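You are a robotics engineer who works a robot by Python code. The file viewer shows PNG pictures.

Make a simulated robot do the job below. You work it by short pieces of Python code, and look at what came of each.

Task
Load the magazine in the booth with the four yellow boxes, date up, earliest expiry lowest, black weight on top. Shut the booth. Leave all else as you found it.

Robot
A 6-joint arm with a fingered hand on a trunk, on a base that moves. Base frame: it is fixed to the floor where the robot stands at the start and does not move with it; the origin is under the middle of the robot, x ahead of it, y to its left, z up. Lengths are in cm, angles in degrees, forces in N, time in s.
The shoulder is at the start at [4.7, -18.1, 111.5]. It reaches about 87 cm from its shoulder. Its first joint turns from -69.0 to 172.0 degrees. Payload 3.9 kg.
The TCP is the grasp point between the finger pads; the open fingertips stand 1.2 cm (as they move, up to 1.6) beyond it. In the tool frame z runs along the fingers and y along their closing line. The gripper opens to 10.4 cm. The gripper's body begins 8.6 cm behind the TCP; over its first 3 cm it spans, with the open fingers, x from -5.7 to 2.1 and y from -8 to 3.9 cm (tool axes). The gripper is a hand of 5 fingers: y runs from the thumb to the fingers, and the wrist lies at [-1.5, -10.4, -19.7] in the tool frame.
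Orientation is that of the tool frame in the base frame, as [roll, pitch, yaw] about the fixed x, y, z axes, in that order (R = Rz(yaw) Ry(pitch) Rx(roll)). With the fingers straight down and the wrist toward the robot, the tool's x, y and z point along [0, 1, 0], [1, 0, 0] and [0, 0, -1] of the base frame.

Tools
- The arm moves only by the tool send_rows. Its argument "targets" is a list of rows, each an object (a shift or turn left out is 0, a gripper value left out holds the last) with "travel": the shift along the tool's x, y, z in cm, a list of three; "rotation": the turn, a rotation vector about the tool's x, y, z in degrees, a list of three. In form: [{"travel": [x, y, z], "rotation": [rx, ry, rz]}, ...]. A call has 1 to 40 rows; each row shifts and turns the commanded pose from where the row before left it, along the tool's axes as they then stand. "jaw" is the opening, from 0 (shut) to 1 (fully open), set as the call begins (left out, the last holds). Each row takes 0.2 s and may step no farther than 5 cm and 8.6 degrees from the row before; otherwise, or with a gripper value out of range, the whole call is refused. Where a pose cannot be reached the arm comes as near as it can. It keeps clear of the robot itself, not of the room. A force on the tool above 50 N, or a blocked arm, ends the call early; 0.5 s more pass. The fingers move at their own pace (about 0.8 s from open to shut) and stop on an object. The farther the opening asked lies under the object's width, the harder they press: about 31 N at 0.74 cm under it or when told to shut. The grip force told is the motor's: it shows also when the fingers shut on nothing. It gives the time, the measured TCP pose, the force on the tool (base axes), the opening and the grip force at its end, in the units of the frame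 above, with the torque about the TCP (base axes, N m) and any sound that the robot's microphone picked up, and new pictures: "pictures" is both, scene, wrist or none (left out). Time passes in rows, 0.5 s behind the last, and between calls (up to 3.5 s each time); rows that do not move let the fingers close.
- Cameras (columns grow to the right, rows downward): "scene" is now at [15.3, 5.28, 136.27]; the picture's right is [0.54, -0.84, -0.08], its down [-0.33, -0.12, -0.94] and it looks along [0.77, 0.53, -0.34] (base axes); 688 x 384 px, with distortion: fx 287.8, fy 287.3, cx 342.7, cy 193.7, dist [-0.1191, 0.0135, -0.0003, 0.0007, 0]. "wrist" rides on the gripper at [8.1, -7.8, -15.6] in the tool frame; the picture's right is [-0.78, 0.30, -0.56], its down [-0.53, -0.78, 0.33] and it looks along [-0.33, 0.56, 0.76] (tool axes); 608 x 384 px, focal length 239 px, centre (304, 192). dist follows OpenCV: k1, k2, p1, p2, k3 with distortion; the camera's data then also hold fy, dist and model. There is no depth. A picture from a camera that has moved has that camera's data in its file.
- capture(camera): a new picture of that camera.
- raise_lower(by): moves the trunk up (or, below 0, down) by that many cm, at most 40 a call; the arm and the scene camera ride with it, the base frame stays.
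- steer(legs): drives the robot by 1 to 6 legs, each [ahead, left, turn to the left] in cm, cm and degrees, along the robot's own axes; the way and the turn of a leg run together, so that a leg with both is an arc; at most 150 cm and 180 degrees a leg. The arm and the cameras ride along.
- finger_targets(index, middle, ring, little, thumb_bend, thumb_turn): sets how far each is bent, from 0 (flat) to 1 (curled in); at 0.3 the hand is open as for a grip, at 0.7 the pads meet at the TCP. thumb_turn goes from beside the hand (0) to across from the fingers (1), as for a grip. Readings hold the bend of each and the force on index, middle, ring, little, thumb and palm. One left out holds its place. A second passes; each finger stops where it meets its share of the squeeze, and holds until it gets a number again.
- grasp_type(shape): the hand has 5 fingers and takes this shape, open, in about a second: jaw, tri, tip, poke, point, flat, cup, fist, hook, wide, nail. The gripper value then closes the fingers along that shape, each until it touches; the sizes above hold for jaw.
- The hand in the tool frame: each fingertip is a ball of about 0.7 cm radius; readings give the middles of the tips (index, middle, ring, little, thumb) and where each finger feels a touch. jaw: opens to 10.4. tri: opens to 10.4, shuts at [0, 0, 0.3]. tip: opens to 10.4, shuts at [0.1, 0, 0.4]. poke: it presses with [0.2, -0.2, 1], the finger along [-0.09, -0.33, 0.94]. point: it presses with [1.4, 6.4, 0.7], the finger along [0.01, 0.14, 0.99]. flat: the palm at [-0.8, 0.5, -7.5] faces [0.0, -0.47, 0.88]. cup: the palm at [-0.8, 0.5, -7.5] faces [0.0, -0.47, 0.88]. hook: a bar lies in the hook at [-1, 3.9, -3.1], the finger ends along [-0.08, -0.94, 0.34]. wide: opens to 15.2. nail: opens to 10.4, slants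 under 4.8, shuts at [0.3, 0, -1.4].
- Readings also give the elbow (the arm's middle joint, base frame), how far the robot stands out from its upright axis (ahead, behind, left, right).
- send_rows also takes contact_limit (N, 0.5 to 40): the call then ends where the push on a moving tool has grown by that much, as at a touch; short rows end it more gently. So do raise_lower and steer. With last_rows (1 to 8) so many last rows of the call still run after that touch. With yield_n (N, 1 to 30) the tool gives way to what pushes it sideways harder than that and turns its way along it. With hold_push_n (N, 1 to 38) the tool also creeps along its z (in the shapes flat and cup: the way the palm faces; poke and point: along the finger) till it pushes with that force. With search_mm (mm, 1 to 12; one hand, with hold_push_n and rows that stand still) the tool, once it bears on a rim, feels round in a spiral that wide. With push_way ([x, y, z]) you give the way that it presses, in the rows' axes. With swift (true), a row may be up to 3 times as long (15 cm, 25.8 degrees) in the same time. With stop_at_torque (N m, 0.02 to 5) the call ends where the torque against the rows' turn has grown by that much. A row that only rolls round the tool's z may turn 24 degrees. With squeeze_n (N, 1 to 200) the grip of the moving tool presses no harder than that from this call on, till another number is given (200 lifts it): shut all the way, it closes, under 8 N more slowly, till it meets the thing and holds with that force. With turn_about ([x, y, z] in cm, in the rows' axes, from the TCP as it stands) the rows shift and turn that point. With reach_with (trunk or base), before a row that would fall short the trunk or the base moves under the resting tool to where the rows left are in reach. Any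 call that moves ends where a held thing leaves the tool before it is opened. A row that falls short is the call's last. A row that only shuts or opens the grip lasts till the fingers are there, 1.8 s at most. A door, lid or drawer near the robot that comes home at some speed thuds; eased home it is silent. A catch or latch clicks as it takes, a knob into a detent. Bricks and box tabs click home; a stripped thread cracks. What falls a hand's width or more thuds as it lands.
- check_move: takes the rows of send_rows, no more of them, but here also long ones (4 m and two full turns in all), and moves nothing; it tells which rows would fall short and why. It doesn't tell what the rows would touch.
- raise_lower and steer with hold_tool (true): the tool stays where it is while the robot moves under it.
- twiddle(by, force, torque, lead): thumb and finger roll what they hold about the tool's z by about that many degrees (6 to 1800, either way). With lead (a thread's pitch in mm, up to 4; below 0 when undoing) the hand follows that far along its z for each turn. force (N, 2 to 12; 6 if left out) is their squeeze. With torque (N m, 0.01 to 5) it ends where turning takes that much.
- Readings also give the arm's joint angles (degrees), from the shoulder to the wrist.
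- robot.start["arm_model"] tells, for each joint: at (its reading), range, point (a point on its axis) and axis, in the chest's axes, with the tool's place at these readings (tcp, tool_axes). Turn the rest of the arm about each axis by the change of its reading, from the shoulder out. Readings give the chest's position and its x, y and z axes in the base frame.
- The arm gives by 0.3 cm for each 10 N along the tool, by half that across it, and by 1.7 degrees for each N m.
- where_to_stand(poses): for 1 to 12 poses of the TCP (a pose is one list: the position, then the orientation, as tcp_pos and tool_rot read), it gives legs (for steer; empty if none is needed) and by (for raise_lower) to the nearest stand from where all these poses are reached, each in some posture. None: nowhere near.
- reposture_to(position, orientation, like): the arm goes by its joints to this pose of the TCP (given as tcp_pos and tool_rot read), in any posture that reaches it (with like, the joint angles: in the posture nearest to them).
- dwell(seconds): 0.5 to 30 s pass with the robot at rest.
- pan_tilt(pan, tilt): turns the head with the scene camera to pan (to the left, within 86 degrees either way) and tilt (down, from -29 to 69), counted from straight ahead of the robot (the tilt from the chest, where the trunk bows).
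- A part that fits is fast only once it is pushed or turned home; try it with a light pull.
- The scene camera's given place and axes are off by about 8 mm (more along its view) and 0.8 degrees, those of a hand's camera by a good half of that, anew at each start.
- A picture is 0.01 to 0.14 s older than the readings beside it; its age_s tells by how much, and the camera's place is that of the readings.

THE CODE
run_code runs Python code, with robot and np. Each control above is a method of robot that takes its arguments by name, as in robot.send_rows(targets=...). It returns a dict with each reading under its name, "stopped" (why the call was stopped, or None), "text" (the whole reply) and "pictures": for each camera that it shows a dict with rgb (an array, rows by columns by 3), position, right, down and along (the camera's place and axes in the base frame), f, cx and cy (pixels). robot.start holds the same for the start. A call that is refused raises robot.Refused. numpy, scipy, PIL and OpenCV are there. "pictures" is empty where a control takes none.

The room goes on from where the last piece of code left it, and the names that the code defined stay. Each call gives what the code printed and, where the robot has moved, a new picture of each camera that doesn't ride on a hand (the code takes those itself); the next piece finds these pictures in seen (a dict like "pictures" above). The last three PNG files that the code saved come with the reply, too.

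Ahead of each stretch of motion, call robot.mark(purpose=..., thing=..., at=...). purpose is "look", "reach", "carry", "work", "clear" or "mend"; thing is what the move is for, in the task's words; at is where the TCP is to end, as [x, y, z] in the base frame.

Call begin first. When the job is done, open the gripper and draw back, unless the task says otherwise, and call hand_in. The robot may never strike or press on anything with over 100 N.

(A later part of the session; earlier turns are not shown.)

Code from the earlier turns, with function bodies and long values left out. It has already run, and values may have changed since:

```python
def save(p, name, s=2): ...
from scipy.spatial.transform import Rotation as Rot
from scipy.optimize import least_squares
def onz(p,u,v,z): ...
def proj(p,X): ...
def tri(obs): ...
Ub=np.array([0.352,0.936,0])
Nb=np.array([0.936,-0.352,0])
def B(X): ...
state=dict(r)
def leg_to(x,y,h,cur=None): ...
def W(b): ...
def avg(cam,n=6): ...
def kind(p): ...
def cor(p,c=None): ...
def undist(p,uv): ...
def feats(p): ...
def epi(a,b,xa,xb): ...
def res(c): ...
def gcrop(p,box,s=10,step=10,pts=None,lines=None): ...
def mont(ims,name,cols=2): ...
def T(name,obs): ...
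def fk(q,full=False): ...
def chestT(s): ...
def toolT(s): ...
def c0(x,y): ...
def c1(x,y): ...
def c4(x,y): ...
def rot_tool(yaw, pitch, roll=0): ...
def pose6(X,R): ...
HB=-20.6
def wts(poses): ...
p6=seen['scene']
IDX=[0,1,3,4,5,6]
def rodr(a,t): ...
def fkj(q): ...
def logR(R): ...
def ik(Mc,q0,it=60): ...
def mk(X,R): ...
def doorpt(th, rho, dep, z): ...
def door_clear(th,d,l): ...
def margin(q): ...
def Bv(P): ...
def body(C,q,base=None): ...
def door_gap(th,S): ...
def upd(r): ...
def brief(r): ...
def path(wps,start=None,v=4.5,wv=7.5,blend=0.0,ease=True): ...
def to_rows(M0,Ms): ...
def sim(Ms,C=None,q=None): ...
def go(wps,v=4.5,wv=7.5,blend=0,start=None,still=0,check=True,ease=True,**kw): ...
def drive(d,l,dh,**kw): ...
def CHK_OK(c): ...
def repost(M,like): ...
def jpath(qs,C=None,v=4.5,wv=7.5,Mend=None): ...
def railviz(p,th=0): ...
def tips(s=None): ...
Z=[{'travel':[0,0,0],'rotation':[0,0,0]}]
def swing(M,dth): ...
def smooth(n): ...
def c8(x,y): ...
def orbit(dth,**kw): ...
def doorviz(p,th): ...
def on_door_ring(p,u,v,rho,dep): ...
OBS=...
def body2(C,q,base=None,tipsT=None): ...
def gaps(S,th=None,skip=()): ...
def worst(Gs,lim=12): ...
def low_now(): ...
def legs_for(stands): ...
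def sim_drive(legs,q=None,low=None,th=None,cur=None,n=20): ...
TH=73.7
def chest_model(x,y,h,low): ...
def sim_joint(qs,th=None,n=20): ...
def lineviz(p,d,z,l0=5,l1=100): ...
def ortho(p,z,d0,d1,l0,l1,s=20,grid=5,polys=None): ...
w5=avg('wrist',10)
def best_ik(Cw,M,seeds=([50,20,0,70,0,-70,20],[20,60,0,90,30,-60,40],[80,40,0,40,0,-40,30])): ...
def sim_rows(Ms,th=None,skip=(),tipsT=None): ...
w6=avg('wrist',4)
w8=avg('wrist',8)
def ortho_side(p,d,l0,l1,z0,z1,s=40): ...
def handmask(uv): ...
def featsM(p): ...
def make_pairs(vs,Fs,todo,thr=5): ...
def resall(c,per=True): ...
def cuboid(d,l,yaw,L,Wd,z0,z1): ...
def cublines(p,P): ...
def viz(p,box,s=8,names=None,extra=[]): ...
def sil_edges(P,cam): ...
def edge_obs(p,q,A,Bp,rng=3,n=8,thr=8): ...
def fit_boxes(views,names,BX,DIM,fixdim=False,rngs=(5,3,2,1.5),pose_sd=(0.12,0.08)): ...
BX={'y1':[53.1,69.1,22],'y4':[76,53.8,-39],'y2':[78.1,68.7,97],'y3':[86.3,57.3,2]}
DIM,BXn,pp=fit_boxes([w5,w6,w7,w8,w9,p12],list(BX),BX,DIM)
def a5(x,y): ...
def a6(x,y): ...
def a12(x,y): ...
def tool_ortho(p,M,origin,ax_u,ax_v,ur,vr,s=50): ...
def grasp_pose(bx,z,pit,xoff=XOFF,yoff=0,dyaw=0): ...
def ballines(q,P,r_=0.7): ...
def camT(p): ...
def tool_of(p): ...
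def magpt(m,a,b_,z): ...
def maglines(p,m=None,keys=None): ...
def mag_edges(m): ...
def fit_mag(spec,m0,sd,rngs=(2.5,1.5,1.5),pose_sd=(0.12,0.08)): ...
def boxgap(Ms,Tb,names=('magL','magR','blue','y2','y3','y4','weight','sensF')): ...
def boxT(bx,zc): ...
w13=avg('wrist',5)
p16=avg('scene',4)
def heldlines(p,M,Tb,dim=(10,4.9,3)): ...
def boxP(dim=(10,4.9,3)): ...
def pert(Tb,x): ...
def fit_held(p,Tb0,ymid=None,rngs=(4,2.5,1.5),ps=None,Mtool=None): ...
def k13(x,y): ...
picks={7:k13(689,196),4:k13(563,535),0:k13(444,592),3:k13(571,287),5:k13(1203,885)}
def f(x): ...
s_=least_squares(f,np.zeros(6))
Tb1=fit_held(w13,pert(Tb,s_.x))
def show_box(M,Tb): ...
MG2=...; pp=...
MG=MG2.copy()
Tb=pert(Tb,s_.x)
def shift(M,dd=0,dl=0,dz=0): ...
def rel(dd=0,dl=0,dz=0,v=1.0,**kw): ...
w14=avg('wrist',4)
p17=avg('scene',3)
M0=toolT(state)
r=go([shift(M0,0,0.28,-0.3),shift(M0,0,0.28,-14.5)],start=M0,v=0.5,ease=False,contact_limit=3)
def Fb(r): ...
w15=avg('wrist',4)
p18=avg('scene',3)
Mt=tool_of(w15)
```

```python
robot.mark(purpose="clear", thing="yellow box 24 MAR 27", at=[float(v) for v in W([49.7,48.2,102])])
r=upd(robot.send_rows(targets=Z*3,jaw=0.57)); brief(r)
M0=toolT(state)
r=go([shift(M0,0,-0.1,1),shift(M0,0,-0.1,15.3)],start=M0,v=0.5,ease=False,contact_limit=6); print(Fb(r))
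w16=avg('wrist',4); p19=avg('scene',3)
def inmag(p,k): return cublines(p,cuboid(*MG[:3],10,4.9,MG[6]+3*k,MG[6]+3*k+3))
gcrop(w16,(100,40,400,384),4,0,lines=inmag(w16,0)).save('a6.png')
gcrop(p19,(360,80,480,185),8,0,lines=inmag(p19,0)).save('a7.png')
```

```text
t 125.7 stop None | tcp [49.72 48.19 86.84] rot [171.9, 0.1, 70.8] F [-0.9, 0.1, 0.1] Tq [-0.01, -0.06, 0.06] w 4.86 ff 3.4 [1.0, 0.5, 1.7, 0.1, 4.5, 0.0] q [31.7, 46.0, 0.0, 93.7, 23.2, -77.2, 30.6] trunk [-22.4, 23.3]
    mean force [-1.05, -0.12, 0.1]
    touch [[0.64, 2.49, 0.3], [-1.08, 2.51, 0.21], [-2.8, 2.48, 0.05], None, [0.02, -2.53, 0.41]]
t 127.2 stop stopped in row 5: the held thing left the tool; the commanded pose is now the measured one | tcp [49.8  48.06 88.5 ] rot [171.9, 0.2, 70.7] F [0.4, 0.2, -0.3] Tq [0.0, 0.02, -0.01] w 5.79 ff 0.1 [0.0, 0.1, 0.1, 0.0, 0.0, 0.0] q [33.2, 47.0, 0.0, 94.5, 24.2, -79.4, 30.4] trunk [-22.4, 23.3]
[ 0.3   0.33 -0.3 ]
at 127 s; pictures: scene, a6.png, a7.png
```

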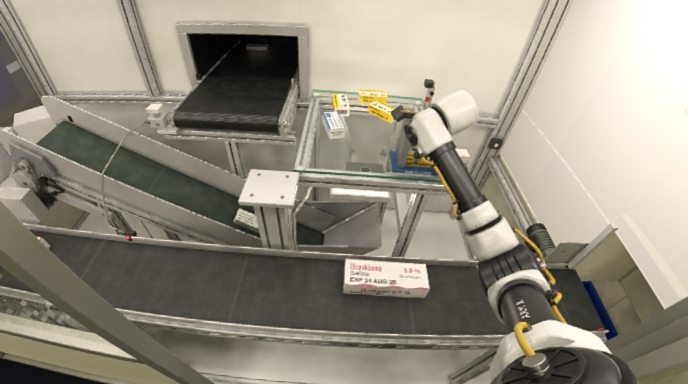

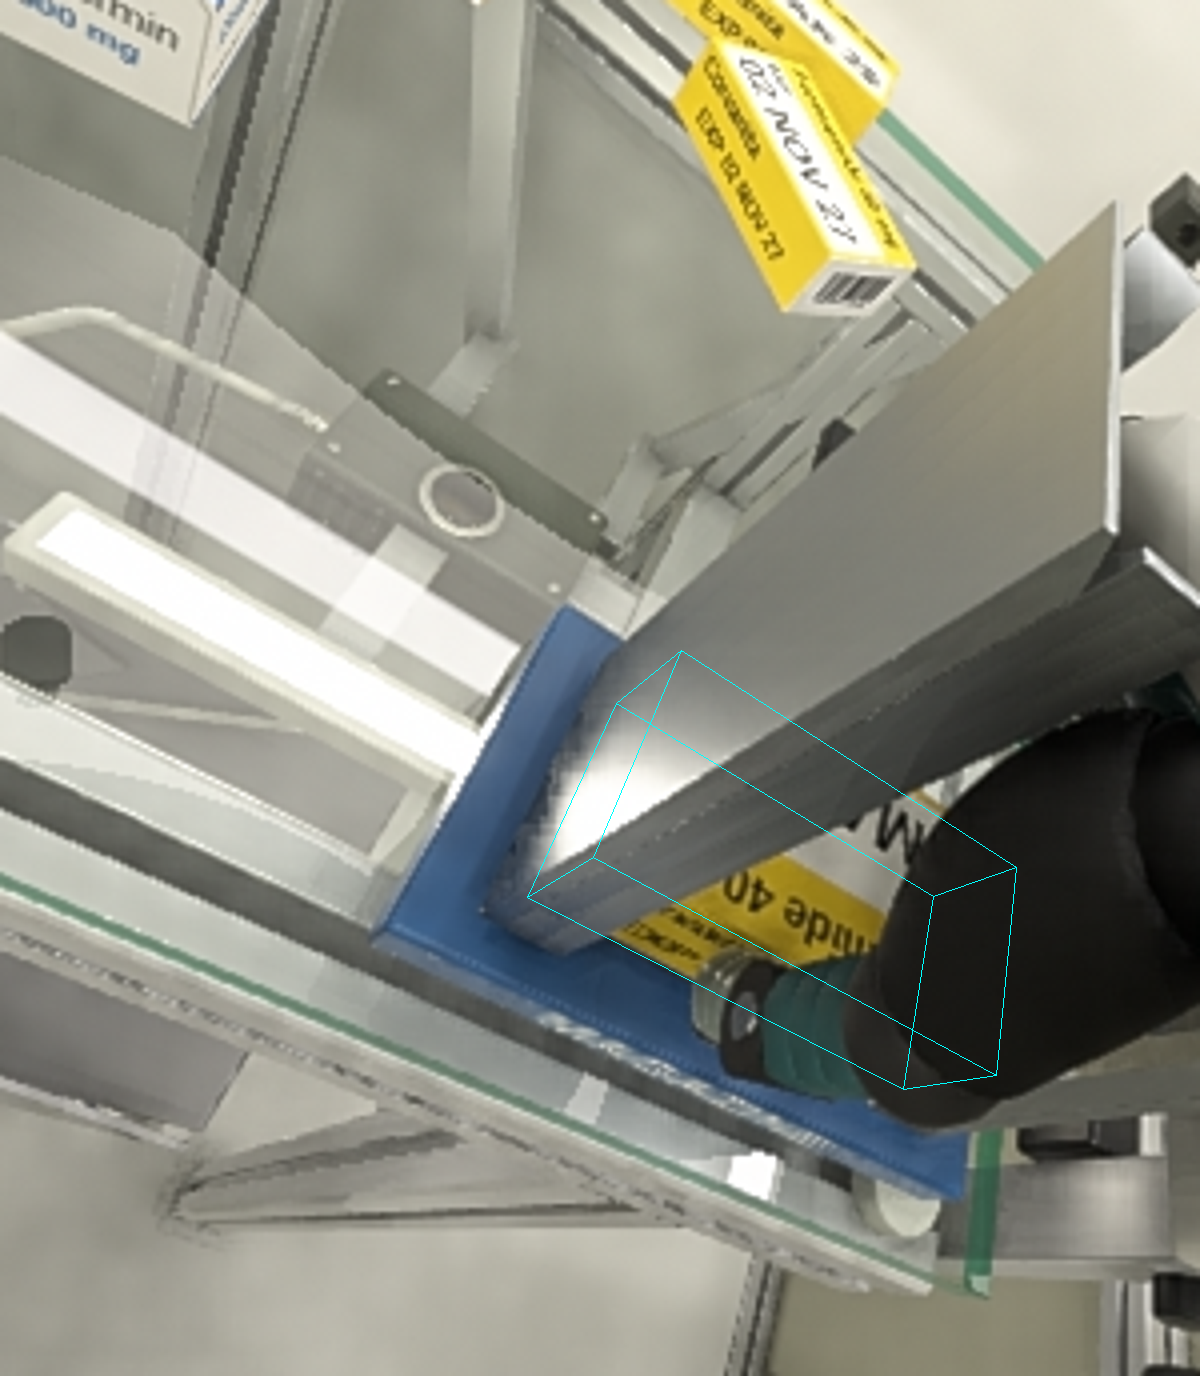

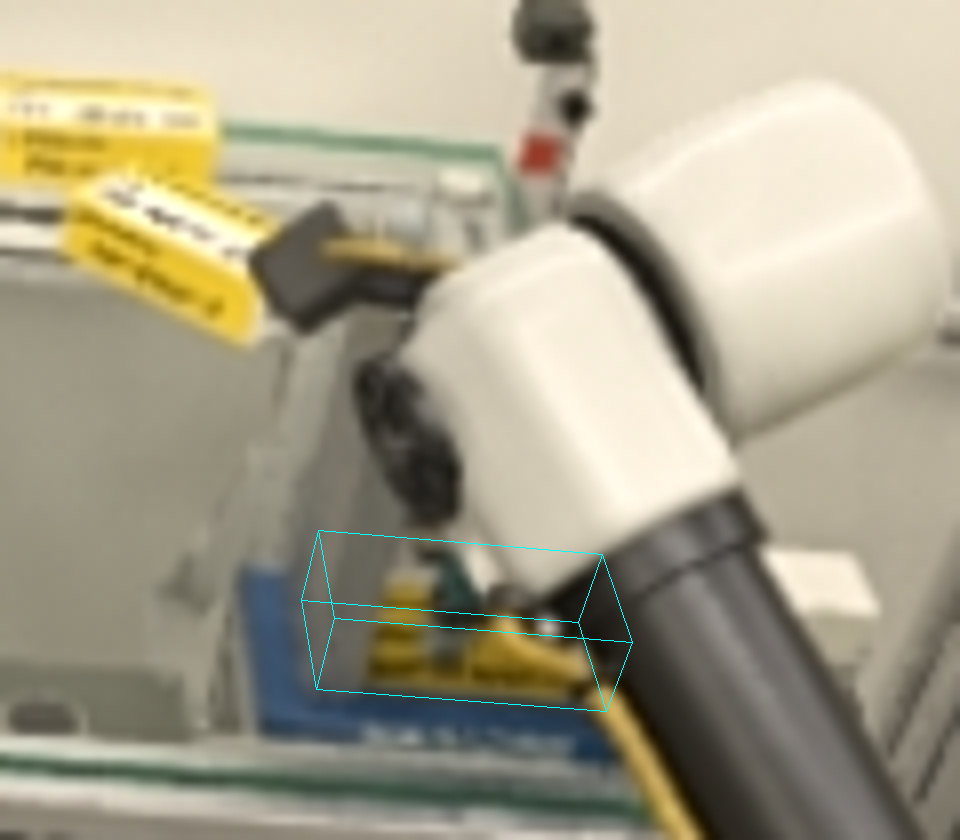

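```python
M0=toolT(state)
r=go([shift(M0,0,0.05,13.8)],start=M0,v=0.5,ease=False,contact_limit=6); print(Fb(r))
w16=avg('wrist',4); p19=avg('scene',3)
gcrop(w16,(100,40,400,384),3,0,lines=inmag(w16,0)).save('a6.png')
def reach_depth(Cw,l,z,pit,yaw,tip):
    Ci=np.linalg.inv(Cw); R=rot_tool(HB+yaw,pit); q=np.array([80,35,0,60,0,-50,30.]); best=None
    for d in np.arange(70,92,0.5):
        q,e=ik(Ci@mk(W([d,l,z])-R@np.array(tip),R),q,25)
        if e<0.1 and q[3]>=15: best=(float(d),q[IDX].round().astype(int).tolist())
        elif best: break
    return best
for low in (6,10):
  for l,dh in ((60,36),(56,40),(52,45),(56,45)):
    bw=W([-25.8,l,0]); Cw=chest_model(bw[0],bw[1],HB+dh,low); s_=''
    for nm,X in [('top',(49.7,48.2,102.3)),('bot',(49.7,48.2,89.3))]:
        q,e=best_ik(Cw,mk(W(X),rot_tool(HB,8))); s_+=' %s %s %.1f'%(nm,q[IDX].round().astype(int),e)
    print(low,l,dh,s_,'y4',reach_depth(Cw,52.7,85.2,30,-15,(0.6,5.9,0.3)),'y2',reach_depth(Cw,72,85.2,30,10,(0.6,5.9,0.3)))
for l,dh in ((60,36),(56,40),(52,45),(56,45)):
    bw=W([-25.8,l,0]); Cw=chest_model(bw[0],bw[1],HB+dh,22.4); print(l,dh,'y3',reach_depth(Cw,58,87.2,25,0,(-1,9.3,-0.9)))
```

```text
t 133.2 stop None | tcp [ 49.8   48.09 102.2 ] rot [171.9, 0.3, 70.7] F [0.0, 0.4, 0.0] Tq [0.0, 0.02, -0.03] w 5.81 ff 0.0 [0.0, 0.1, 0.0, 0.0, 0.0, 0.0] q [55.5, 44.7, 0.0, 92.3, 23.1, -98.2, 21.1] trunk [-22.4, 23.3]
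[-0.14  0.37  0.  ]
6 60 36  top [  67   47   97   23 -110   24] 0.0 bot [ 37  59 106  33 -89  43] 0.0 y4 (76.5, [79, 25, 18, -42, -32, 59]) y2 (74.5, [81, 16, 20, -20, -24, 29])
6 56 40  top [  66   49   99   22 -112   28] 0.0 bot [ 33  64 108  34 -89  50] 0.0 y4 (76.5, [77, 26, 22, -41, -36, 60]) y2 (74.5, [83, 17, 16, -27, -23, 37])
6 52 45  top [ 19 109 108  68 -69  70] 0.0 bot [ 20  80 111  42 -80  66] 0.3 y4 (77.0, [77, 29, 19, -43, -36, 64]) y2 (74.0, [79, 20, 22, -27, -27, 39])
6 56 45  top [ 40  84 106  54 -92  53] 0.0 bot [  7  98 111  54 -68  76] 4.7 y4 (77.5, [74, 33, 23, -37, -36, 59]) y2 (75.5, [79, 23, 22, -20, -26, 32])
10 60 36  top [ 19 122 103  84 -57  61] 0.0 bot [ 19  96 111  56 -67  66] 0.0 y4 (78.5, [87, 26, 20, -36, -35, 51]) y2 (77.0, [92, 17, 16, -17, -26, 23])
10 56 40  top [ 22 120 105  80 -63  64] 0.0 bot [ 28  84 112  49 -81  62] 0.0 y4 (79.0, [89, 28, 16, -41, -35, 56]) y2 (76.5, [89, 18, 22, -19, -30, 27])
10 52 45  top [ 27 114 107  75 -71  66] 0.0 bot [ 40  68 112  40 -98  55] 2.4 y4 (79.0, [86, 31, 20, -39, -39, 56]) y2 (76.5, [89, 21, 20, -22, -29, 32])
10 56 45  top [ 41  99 106  66 -86  56] 0.0 bot [ 35  77 113  48 -94  60] 6.0 y4 (79.5, [84, 34, 23, -33, -38, 52]) y2 (78.0, [91, 25, 17, -17, -27, 26])
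60 36 y3 (84.0, [117, 27, 24, -10, -50, 12])
56 40 y3 (84.5, [120, 28, 17, -14, -47, 15])
52 45 y3 (84.5, [119, 31, 19, -16, -48, 18])
56 45 y3 (85.0, [119, 35, 20, -12, -48, 13])
at 133 s; pictures: scene, a6.png
```

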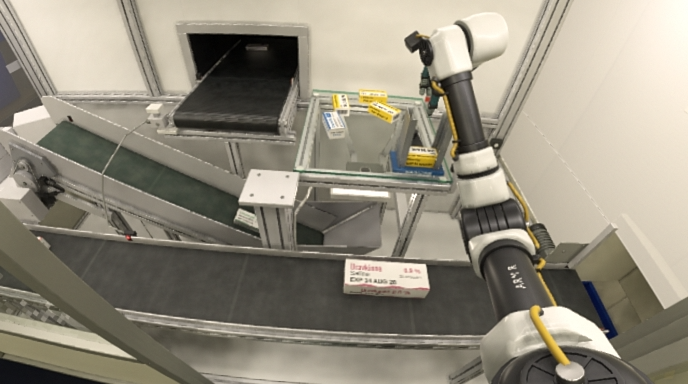

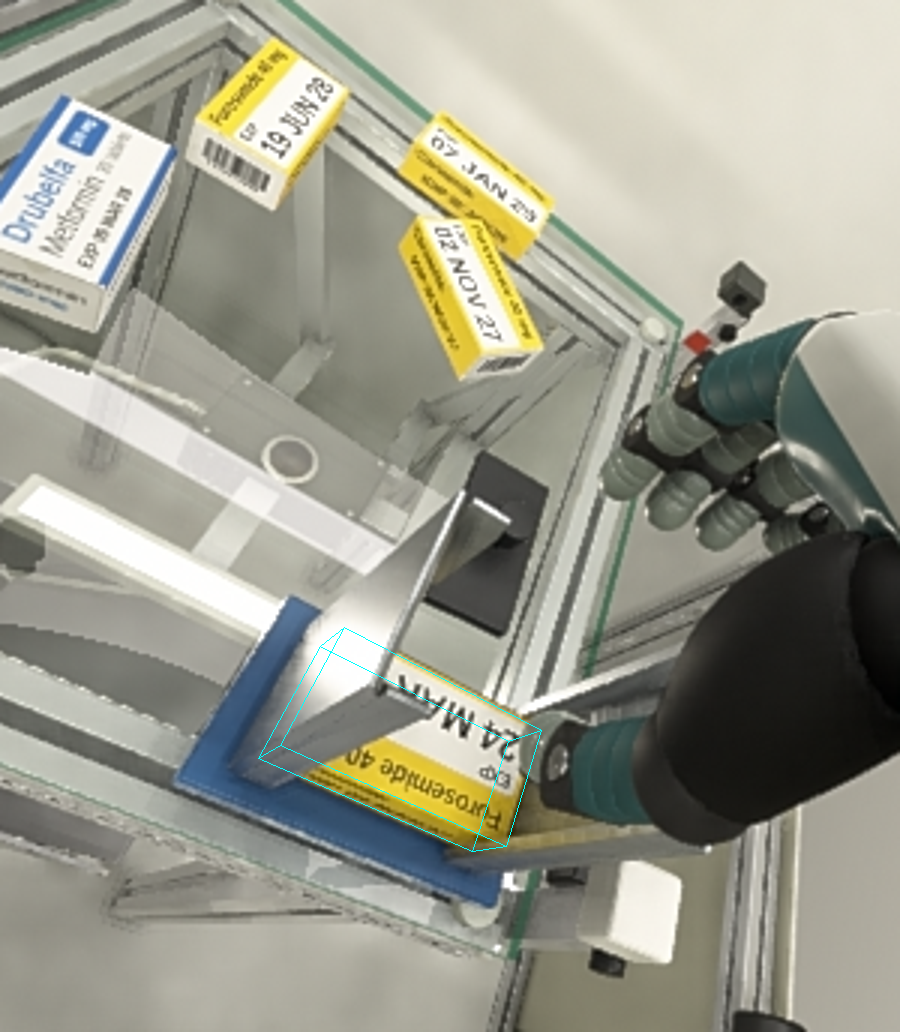

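```python
robot.mark(purpose="look", thing="gap between the base and the booth", at=[float(v) for v in state['tcp_pos']])
r=upd(robot.pan_tilt(pan=-30,tilt=69)); p20=avg('scene',4)
x=state['robot x, y, heading']
circ=[proj(cor(p20),[[x[0]+29*np.cos(t),x[1]+29*np.sin(t),z] for t in np.radians(np.linspace(-70,90,40))]) for z in (10,25)]
gcrop(p20,(200,120,500,330),5,0,lines=circ+[lineviz(p20,4.9,7,30,100),lineviz(p20,4.9,2.5,30,100)]).save('a8.png'); print(B(p20['position']))
```

```text
[-15.8   66.91 128.09]
at 135 s; pictures: scene, a8.png
```

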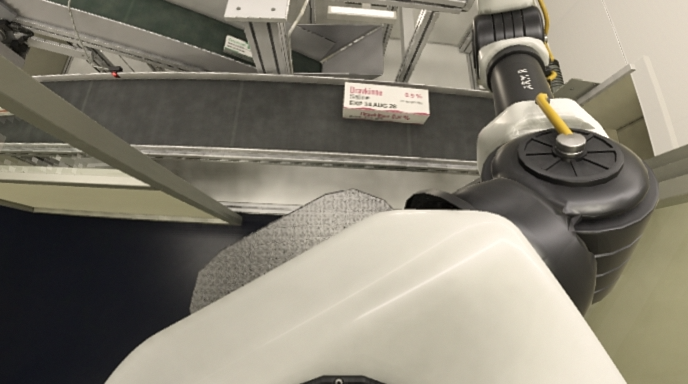

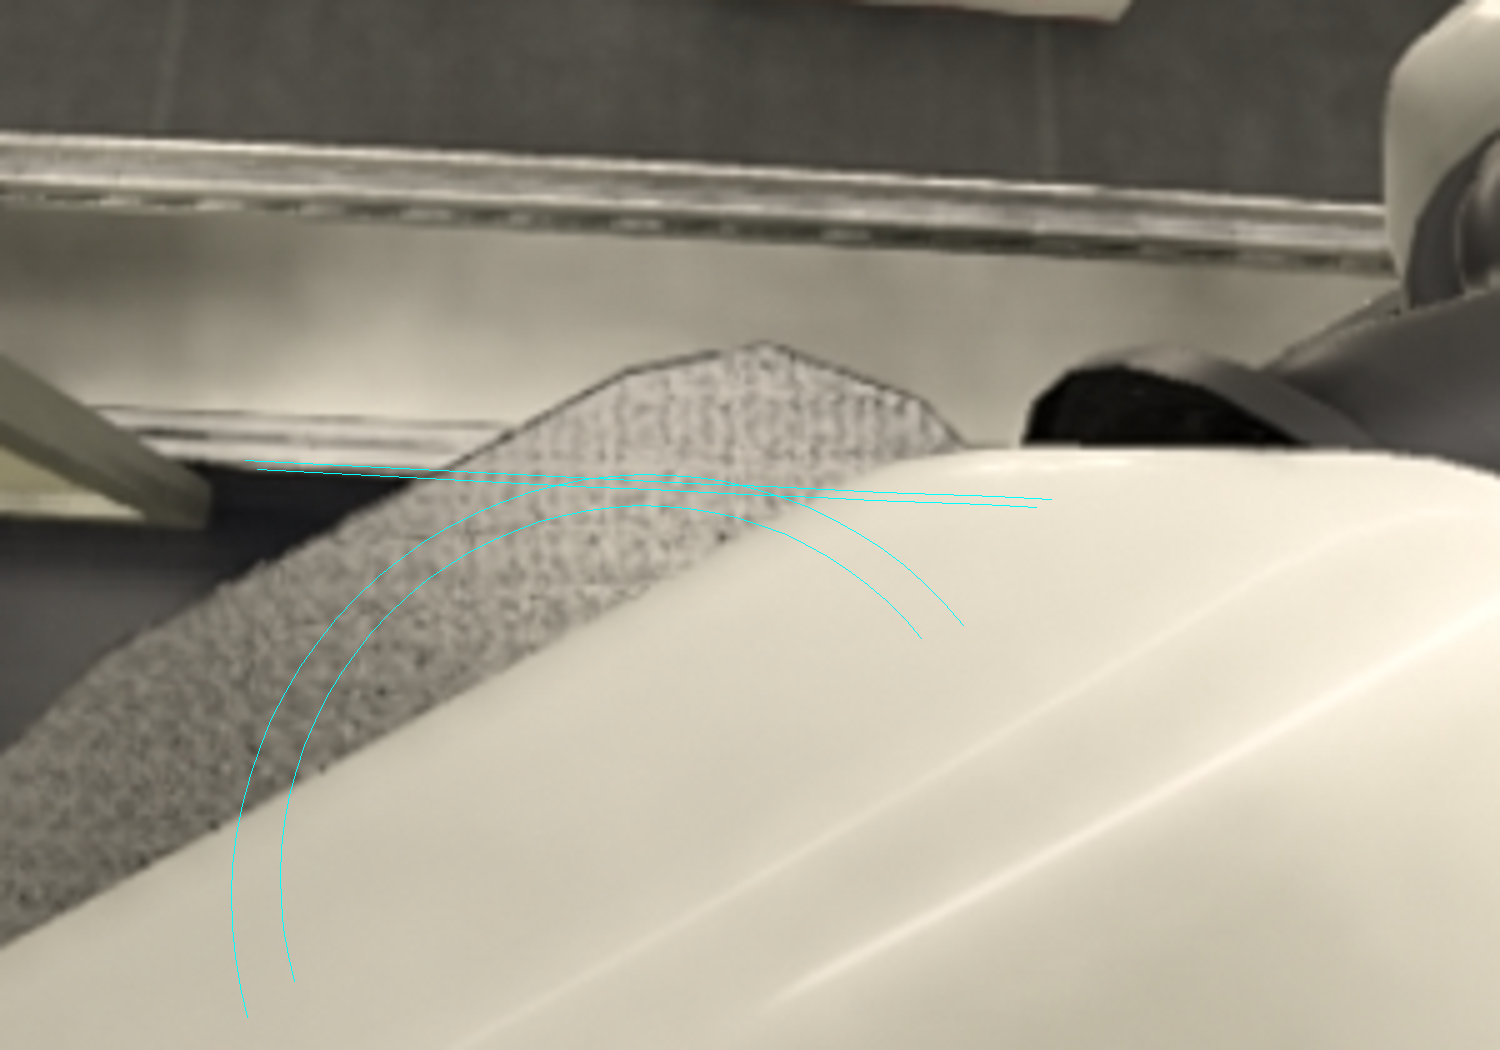

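```python
print([ (z,np.round([np.linalg.norm(onz(cor(p6),u,v,z)[:2]-[30.16,66.05]) for u,v in((303,379),(330,361),(365,355.5),(400,362),(437,383))],1)) for z in (10,20,30)])
OBS['table'][1][2]=83.4
for k in ('y2','y3','y4'): OBS[k][1][2]=86.5
OBS['blue'][1][2]=87
OBS['weight']=([56.5,43.3,82],[67,48.4,87])
SHUT=[[0.6,0.7,0.4],[-1.1,0.7,0.4],[-2.7,0.8,0],[-4.2,1,-1.2],[0,-0.8,0.3]]
TT=np.array([0,-0.8,0.3])
def tip_pose(d,l,z,yaw,pit,tip=TT,roll=0): R=rot_tool(HB+yaw,pit,roll); return mk(W([d,l,z])-R@np.array(tip),R)
def test(Cw,Ms,q,tipsT=None,skip=(),base=None,lim=4):
    qs,es=sim(Ms,Cw,q); return qs,es,worst([gaps(body2(Cw,a,base,tipsT),TH,skip) for a in qs],lim)
bw=W([-26,58,0])
Mmid=tip_pose(62,60,96,-15,35)
q=np.array([60,30,0,60,0,-50,30.])
for low in (0,6,12,19):
    Cw=chest_model(bw[0],bw[1],HB+37,low); q,e=ik(np.linalg.inv(Cw)@Mmid,q); print(low,q.round(),round(e,2))
Cw=chest_model(bw[0],bw[1],HB+37,19)
seq=[tip_pose(75.9,54.6,90,-20,40),tip_pose(75.9,54.6,87.2,-20,40),tip_pose(61,58.5,87.2,-22,36)]
M0,Ms=path(seq,start=Mmid,v=2); qs,es,wv_=test(Cw,Ms,q,SHUT,('y4',),bw); print(qs[::3].round(),es.max(),wv_)
for yw in (-40,-20,0):
    Ms2=[grasp_pose([61,58,yw],z,8) for z in (90,85.2)]; qs2,es2,wv_=test(Cw,Ms2,qs[-1],None,('y4',)); print(yw,qs2.round(),es2,wv_)
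```

```text
[(10, array([28. , 28.1, 27.6, 27.8, 28.7])), (20, array([27. , 27.7, 27.6, 27.7, 28. ])), (30, array([26.1, 27.3, 27.6, 27.6, 27.5]))]
0 [ 61.  17.   0.  56. -40. -56.  50.] 0.0
6 [ 69.  18.   0.  67. -34. -66.  40.] 0.0
12 [ 80.  19.   0.  72. -31. -74.  32.] 0.0
19 [ 97.  19.   0.  73. -30. -81.  24.] 0.0
[[ 97.  20.   0.  72. -30. -80.  24.]
 [ 98.  22.   0.  59. -31. -69.  30.]
 [103.  24.   0.  41. -37. -55.  38.]
 [108.  25.   0.  22. -48. -43.  51.]
 [ 94.  24.   0.  51. -37. -59.  41.]
 [ 86.  22.   0.  69. -35. -72.  37.]
 [ 82.  20.   0.  81. -35. -81.  34.]] 0.01730047215231142 {'floor rail': (1.3, 'base', 0), 'table': (-0.0, 'fore', 12), 'magL': (2.9, 'hand', 17), 'blue': (1.2, 'wrist', 10), 'belt box': (-0.9, 'upper', 18), 'conveyor': (2.6, 'upper', 18)}
-40 [[114.  17.   0.  35. -37. -96.  47.]
 [105.  18.   0.  44. -35. -96.  48.]] [0.   0.01] {'table': (0.2, 'tip', 1), 'blue': (2.2, 'hand', 1), 'weight': (3.8, 'finger', 1)}
-20 [[106.  20.   0.  54. -23. -97.  28.]
 [ 98.  21.   0.  61. -20. -96.  30.]] [0.01 0.  ] {'table': (0.2, 'tip', 1), 'blue': (3.9, 'hand', 1)}
0 [[103.  25.   0.  65.  -5. -99.  12.]
 [ 94.  27.   0.  71.  -1. -97.  15.]] [0. 0.] {'magL': (1.4, 'hand', 1), 'table': (0.2, 'tip', 1)}
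at 135 s; pictures: none, as the robot has not moved
```

```python
OBS['belt box']=([19.5,41,60],[29,62,68.5])
for nm,uv in dict(tl=(346,260),tr=(427,263),bl=(344,283),br=(430,286)).items(): print(nm,B(onz(cor(p19),*uv,67)))
bw=W([-25,58,0])
for low in (10,13,16):
    Cw=chest_model(bw[0],bw[1],HB+37,low); q,e=ik(np.linalg.inv(Cw)@Mmid,[80,19,0,72,-31,-74,32])
    seq=[tip_pose(75.7,54.6,90,-18,35),tip_pose(75.7,54.6,87.2,-18,35),tip_pose(61,58.5,87.2,-22,27)]
    M0,Ms=path(seq,start=Mmid,v=2); qs,es,wv_=test(Cw,Ms,q,SHUT,('y4','floor rail'),bw,5); print(low,qs[:,3].min(),qs[:,1].min(),es.max(),wv_)
    for yw in (-40,-20):
        Ms2=[grasp_pose([61,58,yw],z,8) for z in (90,85.2)]; qs2,es2,wv_=test(Cw,Ms2,qs[-1],None,('y4',)); print('  ',yw,qs2.round()[1],es2,wv_)
for low in (0,3,5):
    Cw=chest_model(bw[0],bw[1],HB+37,low)
    print(low,[best_ik(Cw,mk(W([49.7,48.2,z]),rot_tool(HB,8)))[0][IDX].round() for z in (103,95,89.3)])
```

```text
tl [28.01 63.79 67.  ]
tr [28.56 41.94 67.  ]
bl [21.32 64.09 67.  ]
br [21.77 42.22 67.  ]
10 2.0 18.862661160682848 8.739566921337076 {'magL': (2.7, 'hand', 17), 'table': (3.0, 'tip', 10), 'blue': (3.4, 'wrist', 10), 'weight': (4.0, 'tip', 12)}
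   -40 [ 87.  16.   0.  40. -33. -87.  57.] [0.   0.01] {'table': (0.2, 'tip', 1), 'blue': (2.2, 'hand', 1), 'weight': (3.8, 'finger', 1)}
   -20 [ 79.  20.   0.  59. -19. -86.  38.] [0. 0.] {'table': (0.2, 'tip', 1), 'blue': (3.9, 'hand', 1)}
13 6.147892633418407 19.456368505660606 0.016285860608573618 {'magL': (2.7, 'hand', 17), 'table': (3.0, 'tip', 9), 'blue': (2.5, 'wrist', 9), 'weight': (4.0, 'tip', 12)}
   -40 [ 92.  17.   0.  44. -33. -92.  54.] [0.   0.01] {'table': (0.2, 'tip', 1), 'blue': (2.2, 'hand', 1), 'weight': (3.8, 'finger', 1)}
   -20 [ 84.  21.   0.  62. -19. -91.  35.] [0. 0.] {'table': (0.2, 'tip', 1), 'blue': (3.9, 'hand', 1)}
16 21.324097969699743 19.63473861251972 0.01605166699561634 {'magL': (2.7, 'hand', 17), 'table': (2.2, 'fore', 11), 'blue': (2.8, 'wrist', 9), 'weight': (4.0, 'tip', 12), 'belt box': (3.2, 'upper', 17)}
   -40 [ 97.  17.   0.  47. -34. -96.  50.] [0.   0.01] {'table': (0.2, 'tip', 1), 'blue': (2.2, 'hand', 1), 'weight': (3.8, 'finger', 1)}
   -20 [ 90.  21.   0.  64. -19. -95.  32.] [0. 0.] {'table': (0.2, 'tip', 1), 'blue': (3.9, 'hand', 1)}
0 [array([  53.,   45.,   99.,   20., -104.,   29.]), array([ 38.,  48., 102.,  22., -93.,  36.]), array([ 30.,  47., 101.,  20., -85.,  39.])]
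3 [array([  60.,   45.,   99.,   21., -108.,   27.]), array([ 43.,  51., 105.,  26., -97.,  38.]), array([ 33.,  52., 105.,  25., -88.,  42.])]
5 [array([  66.,   45.,   99.,   21., -112.,   25.]), array([  46.,   53.,  106.,   29., -100.,   38.]), array([ 35.,  56., 107.,  29., -90.,  44.])]
at 135 s; pictures: none, as the robot has not moved
```

```python
OBS['belt box']=([21,41.5,60],[29,64.5,68]); OBS['floor rail']=([4.9,-5,0],[10,210,7])
robot.mark(purpose="reach", thing="yellow box 02 NOV 27", at=[float(v) for v in tip_pose(75.7,54.6,87.2,-18,37)[:3,3]])
r=upd(robot.pan_tilt(pan=-42,tilt=22))
Mmid=tip_pose(61,58,106.5,-22,33)
wps=[mk(W([52,52,104.5]),rot_tool(HB-5,14)),Mmid]
M0,Ms=path(wps,blend=3); qs,es,Gs=sim_rows(Ms,TH); print(qs[-1],es.max(),worst(Gs,6))
legs=legs_for([(-25,57,39)]); print(legs,worst(sim_drive(legs,q=qs[-1],th=TH),6))
bw=W([-25,57,0]); M=chest_model(bw[0],bw[1],HB+39,0)@fk(qs[-1]); print(B(M[:3,3])); q=qs[-1]
for low in (4,8,12,16):
    Cw=chest_model(bw[0],bw[1],HB+39,low); q,e=ik(np.linalg.inv(Cw)@shift(M,0,0,-low),q); print(low,q.round(),round(e,2),worst([gaps(body2(Cw,q,None,SHUT),TH)],5))
```

```text
[ 74.29  16.81   0.    54.75 -36.58 -65.84  39.43] 0.00903131301387931 {'magL': (1.8, 'tip', 0), 'magR': (5.2, 'tip', 0)}
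[[-2.7853864471204997, -6.825844479864062, 6.999999999999998]] {'floor rail': (0.7, 'base', 19)}
[ 63.26  60.85 107.7 ]
4 [ 76.  18.   0.  61. -34. -69.  37.] 0.0 {}
8 [ 77.  19.   0.  67. -33. -73.  35.] 0.0 {}
12 [ 80.  20.   0.  72. -31. -76.  33.] 0.0 {}
16 [ 83.  21.   0.  76. -30. -79.  31.] 0.0 {'blue': (4.9, 'hand', 0)}
at 136 s; pictures: scene
```

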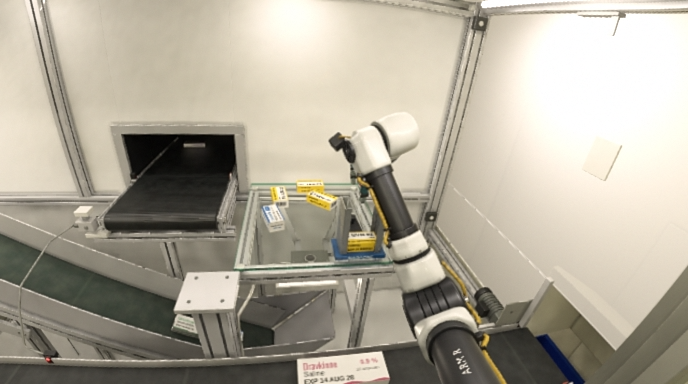

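```python
r=go(wps,blend=3,jaw=0.0,squeeze_n=10)
r=drive(-25.3,57,39)
r=upd(robot.raise_lower(by=-16)); brief(r); print(state['fingertips'])
w17=avg('wrist',5); p21=avg('scene',3)
gcrop(w17,(0,0,608,384),2,0,lines=sum([cublines(w17,cuboid(*BX[k],*DIM)) for k in('y2','y3','y4')],[])).save('a9.png')
```

```text
t 137.7 stop None | tcp [ 61.4   57.84 107.43] rot [147.1, 0.0, 47.4] F [-0.2, -0.7, -0.6] Tq [-0.02, 0.01, 0.0] w 1.72 ff 0.1 [0.1, 0.0, 0.0, 0.1, 0.0, 0.0] q [73.7, 16.6, 0.0, 56.9, -36.3, -67.1, 38.7] trunk [-22.4, 23.3]
t 139.5 stop None | tcp [ 62.93  61.42 107.13] rot [147.1, -0.1, 54.6] F [0.3, 0.5, -0.1] Tq [-0.02, -0.03, 0.01] w 0.02 ff 10.2 [0.1, 0.0, 0.0, 0.0, 0.0, 0.1] q [73.6, 16.7, 0.0, 57.0, -36.2, -67.1, 38.6] trunk [-22.4, 23.3]
base [-25.51  57.21] 39.2 [73.1, 29.1, 28.8, 56.1]
t 142.0 stop None | tcp [62.72 61.35 91.81] rot [146.9, -0.3, 54.6] F [0.3, 0.2, 0.1] Tq [0.03, 0.0, -0.02] w 0.02 ff 10.6 [0.0, 0.0, 0.0, 0.0, 0.1, 0.0] q [82.5, 20.5, 0.0, 77.6, -29.4, -79.8, 30.4] trunk [-6.4, 39.3]
[[0.6, 0.59, 0.51], [-1.08, 0.37, 0.27], [-2.83, 0.4, 0.02], [-4.25, 0.6, -1.21], [-0.07, -0.33, 0.18]]
at 142 s; pictures: scene, a9.png
```

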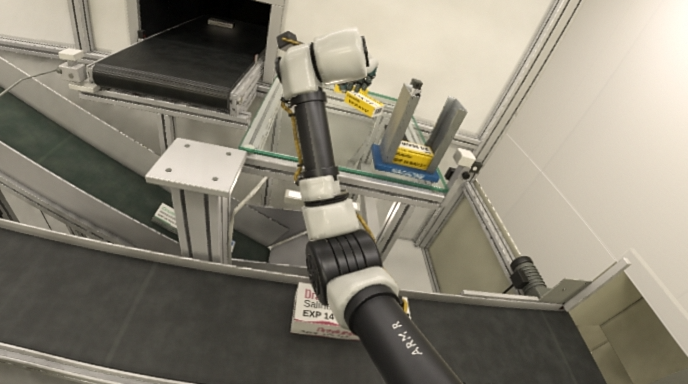

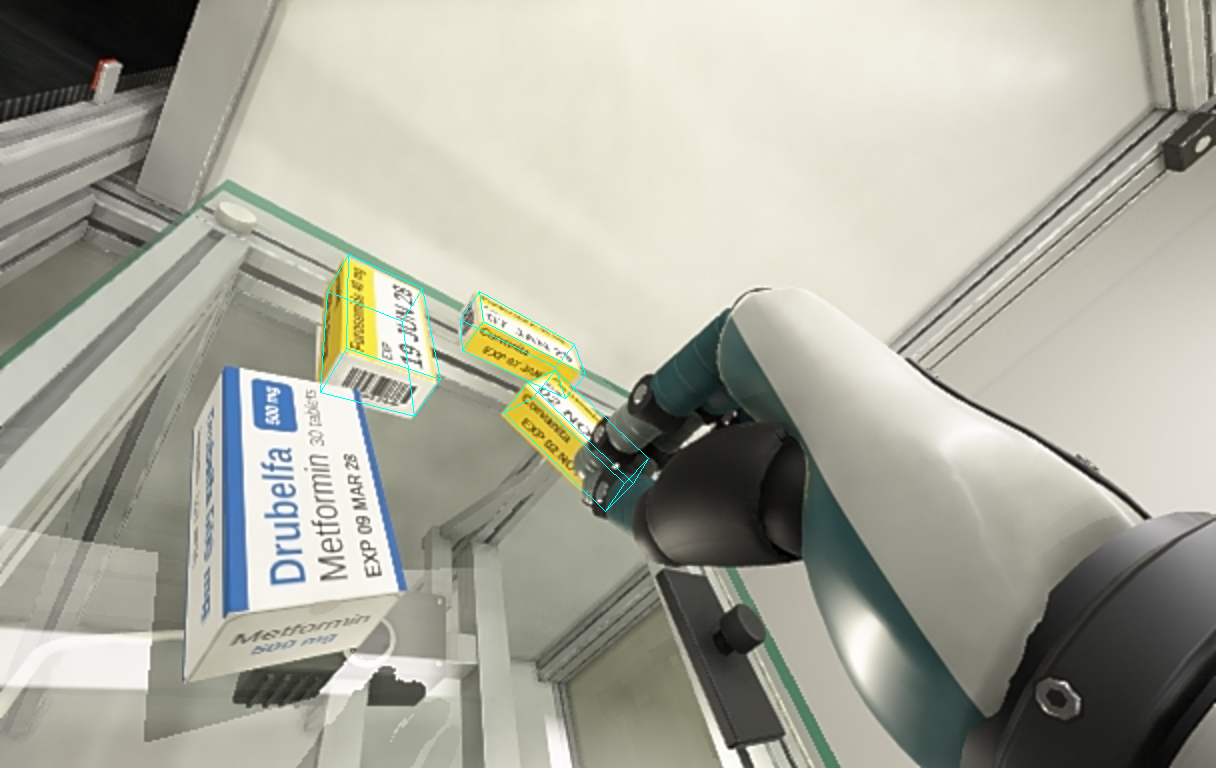

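```python
def blue_fit():
    picks=[(w17,{7:(112,183),4:(112,306.3),5:(202.8,295),0:(92.8,339.8)}),(w8,{7:(147,195.7),6:(198.7,209),4:(105.5,305),5:(178.5,308),0:(98.5,318),1:(166.5,319.7)})]
    def P(x):
        t=np.radians(x[2]); a=np.array([np.cos(t),np.sin(t)]); b_=np.array([-np.sin(t),np.cos(t)])
        return np.array([W([*(x[:2]+a*sa*x[3]/2+b_*sb*x[4]/2),z]) for z in (83.4,x[5]) for sa,sb in((-1,1),(-1,-1),(1,-1),(1,1))])
    s_=least_squares(lambda x:np.concatenate([np.ravel([proj(cor(p),P(x)[k])[0]-v for k,v in pk.items()]) for p,pk in picks]),[64.5,70.5,15,9.5,4.8,87]); print('blue',s_.x,abs(s_.fun).max()); return s_.x,P
BLUE,blueP=blue_fit(); OBS['blue'][1][2]=BLUE[5]+0.1
TT=np.array(state['fingertips'][4]); SHUT=state['fingertips']
Ma=tip_pose(75.6,54.6,88.4,-18,35,TT); Mb=tip_pose(75.6,54.6,86.6,-18,35,TT)
wps=[tip_pose(72,55.8,90.5,-18,35,TT),Ma]
M0,Ms=path(wps+[Mb,tip_pose(61,58.5,87.2,-22,27,TT)],blend=2,v=2); qs,es,Gs=sim_rows(Ms,TH,('y4',)); print(qs[:,3].min(),es.max(),worst(Gs,5)); print(robot.check_move(targets=to_rows(M0,Ms))['text'][:150])
if es.max()<0.1:
    r=go(wps,blend=2,v=3.5)
    M0=toolT(state); r=go([shift(M0,0,0,-2.2)],start=M0,v=0.3,ease=False,contact_limit=2.5); print(Bv(tips()))
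    w18=avg('wrist',4); gcrop(w18,(130,100,400,330),5,0,lines=sum([cublines(w18,cuboid(*BX[k],*DIM)) for k in('y4',)],[])).save('a9.png')
    ortho(w18,86.5,80,92,48,66,s=50).save('a10.png')
```

```text
blue [64.23 70.45 16.79  9.66  4.85 86.55] 2.952523950760394
28.728591730102625 0.01434353052996953 {'table': (1.6, 'fore', 10), 'magL': (2.8, 'wrist', 7), 'blue': (2.9, 'wrist', 9), 'weight': (3.6, 'tip', 12), 'belt box': (3.4, 'upper', 17)}
every row is in reach
fingertips at the last pose, as now bent (base frame): [[159.9, 7.7, 86.8], [158.7, 6.6, 86.9], [157.4, 5.4, 87.2], [156.2, 4.7,
t 144.3 stop None | tcp [75.93 54.66 88.1 ] rot [145.1, 0.3, 51.4] F [0.8, -0.4, 0.4] Tq [-0.03, 0.04, 0.01] w 0.02 ff 9.7 [0.0, 0.0, 0.0, 0.0, 0.0, 0.0] q [100.3, 27.1, 0.0, 27.7, -38.4, -46.7, 44.5] trunk [-6.4, 39.3]
t 146.2 stop stopped in row 7: the force on the tool changed by as much as was asked; the commanded pose now lies on the row's line, as far along as the tool got | tcp [75.92 54.79 87.04] rot [145.1, 0.3, 51.4] F [0.1, -0.3, 1.7] Tq [-0.02, 0.0, -0.01] w 0.02 ff 9.8 [0.1, 0.0, 0.0, 0.0, 0.0, 0.0] q [98.7, 27.1, 0.0, 28.5, -38.4, -46.4, 45.5] trunk [-6.5, 39.3]
[[76.85 55.12 86.96]
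 [76.14 53.61 87.13]
 [75.37 52.   87.27]
 [74.42 50.82 88.4 ]
 [75.87 54.76 86.77]]
at 146 s; pictures: scene, a9.png, a10.png
```

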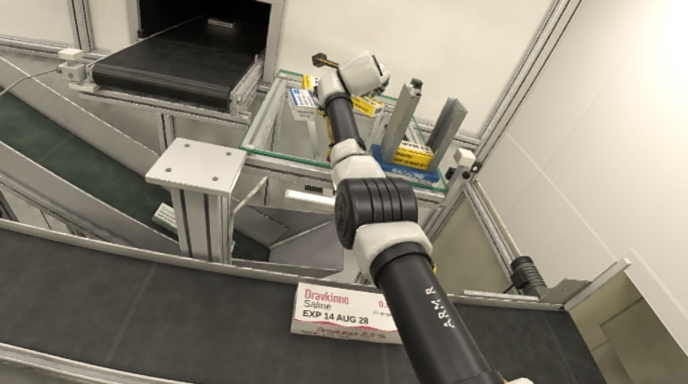

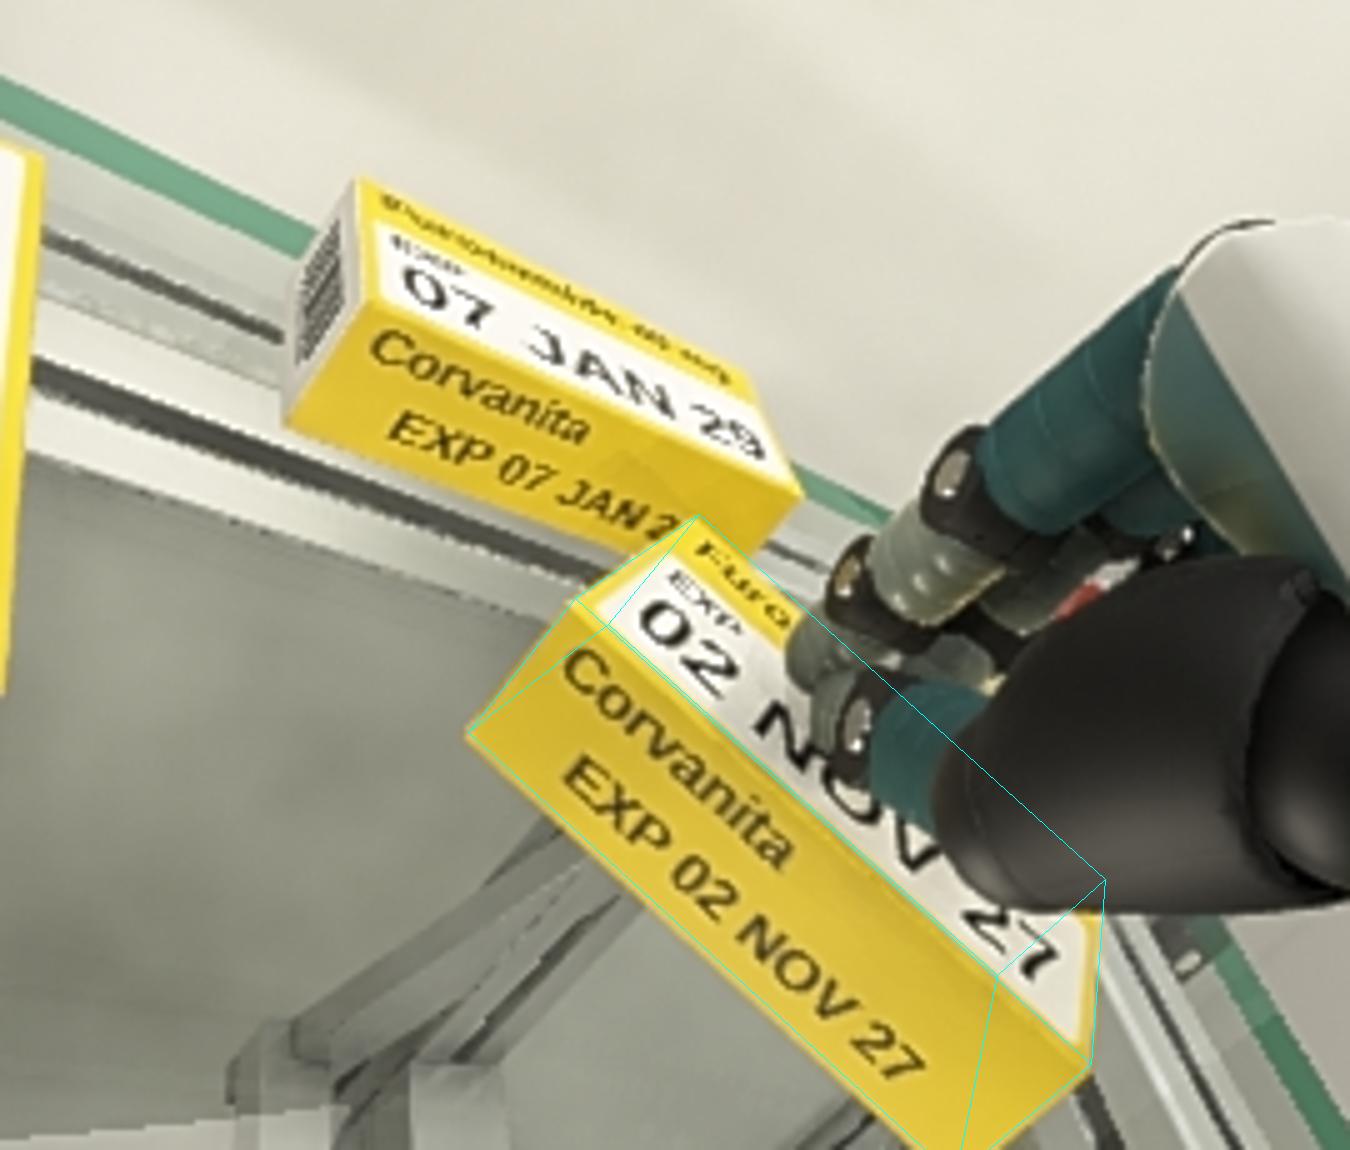

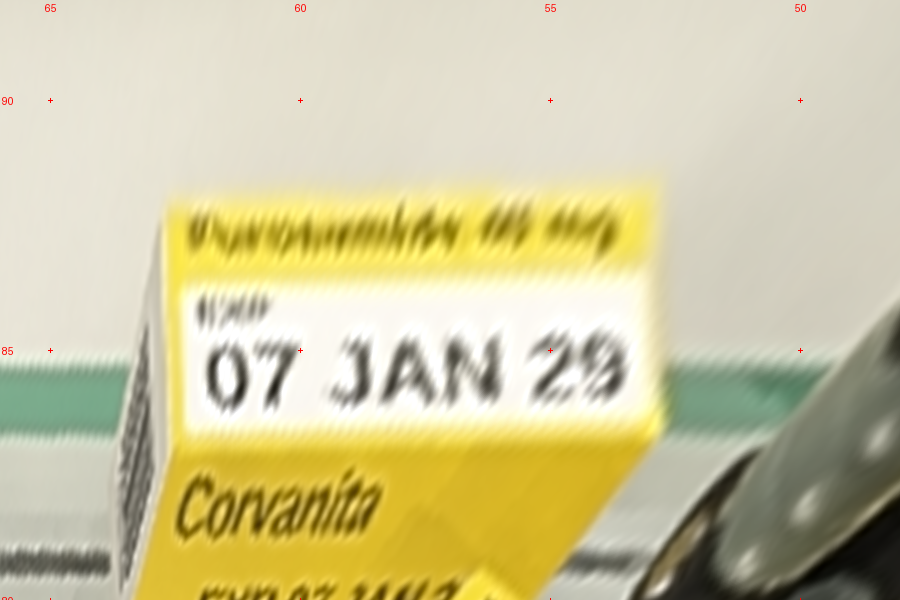

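```python
def down_in_tool(M): return [float(a) for a in M[:3,:3].T@np.array([0,0,-1.])]
zt=Bv(tips())[4,2]
Me=tip_pose(61,58.3,zt,-22,30,TT)
robot.mark(purpose="work", thing="yellow box 02 NOV 27", at=[float(v) for v in Me[:3,3]])
M0=toolT(state)
r=go([Me],start=M0,v=0.9,hold_push_n=3,push_way=down_in_tool(M0)); print(Bv(tips())[4],Fb(r))
w19=avg('wrist',4); save(w19,'a9.png')
```

```text
t 150.3 stop None | tcp [60.87 58.19 85.18] rot [150.0, 0.2, 47.6] F [-0.2, -0.7, 0.2] Tq [0.0, -0.02, 0.01] w 0.02 ff 10.1 [0.0, 0.1, 0.0, 0.0, 0.1, 0.0] q [73.1, 23.0, 0.0, 82.6, -31.0, -84.3, 37.7] trunk [-6.5, 39.3]
[60.8  58.18 84.91] [ 0.06 -0.73  0.2 ]
at 150 s; pictures: scene, a9.png
```

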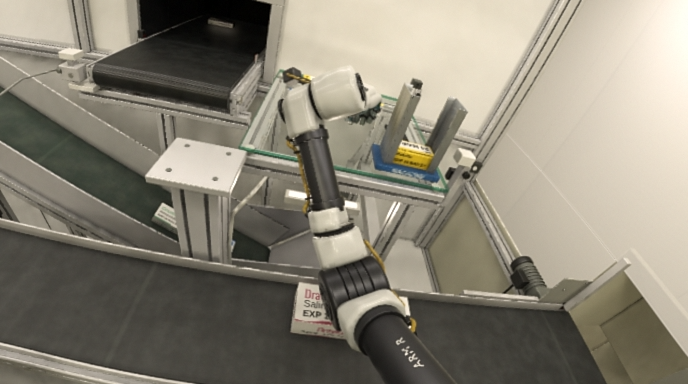

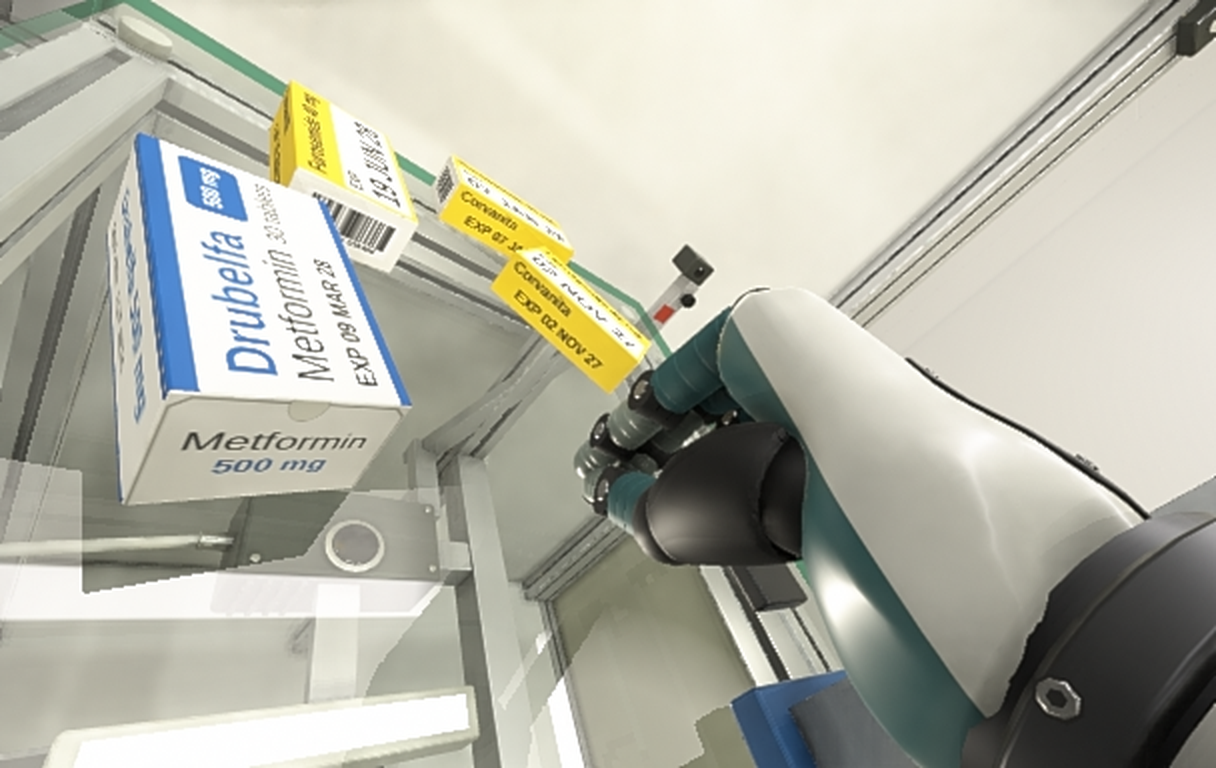

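```python
DIM=[10,4.9,83.35,86.35]
w19['skip']=()
D2,BXn,pp=fit_boxes([w19],['y4'],BX,DIM,fixdim=True,rngs=(14,9,5,3,1.5)); print(BX['y4'])
gcrop(w19,(120,30,350,210),5,0,lines=cublines(w19,cuboid(*BXn['y4'],*DIM))+cublines(w19,cuboid(*BX['y2'],*DIM))+cublines(w19,cuboid(*BX['y3'],*DIM))).save('a9.png')
```

```text
dim [10.    4.9  83.35 86.35] {'y4': array([ 75.62,  54.12, -42.53])} med px 0.09222054896858722
[np.float64(75.85891375489295), np.float64(53.973388557137795), np.float64(-40.714764958317446)]
at 150 s; pictures: a9.png
```

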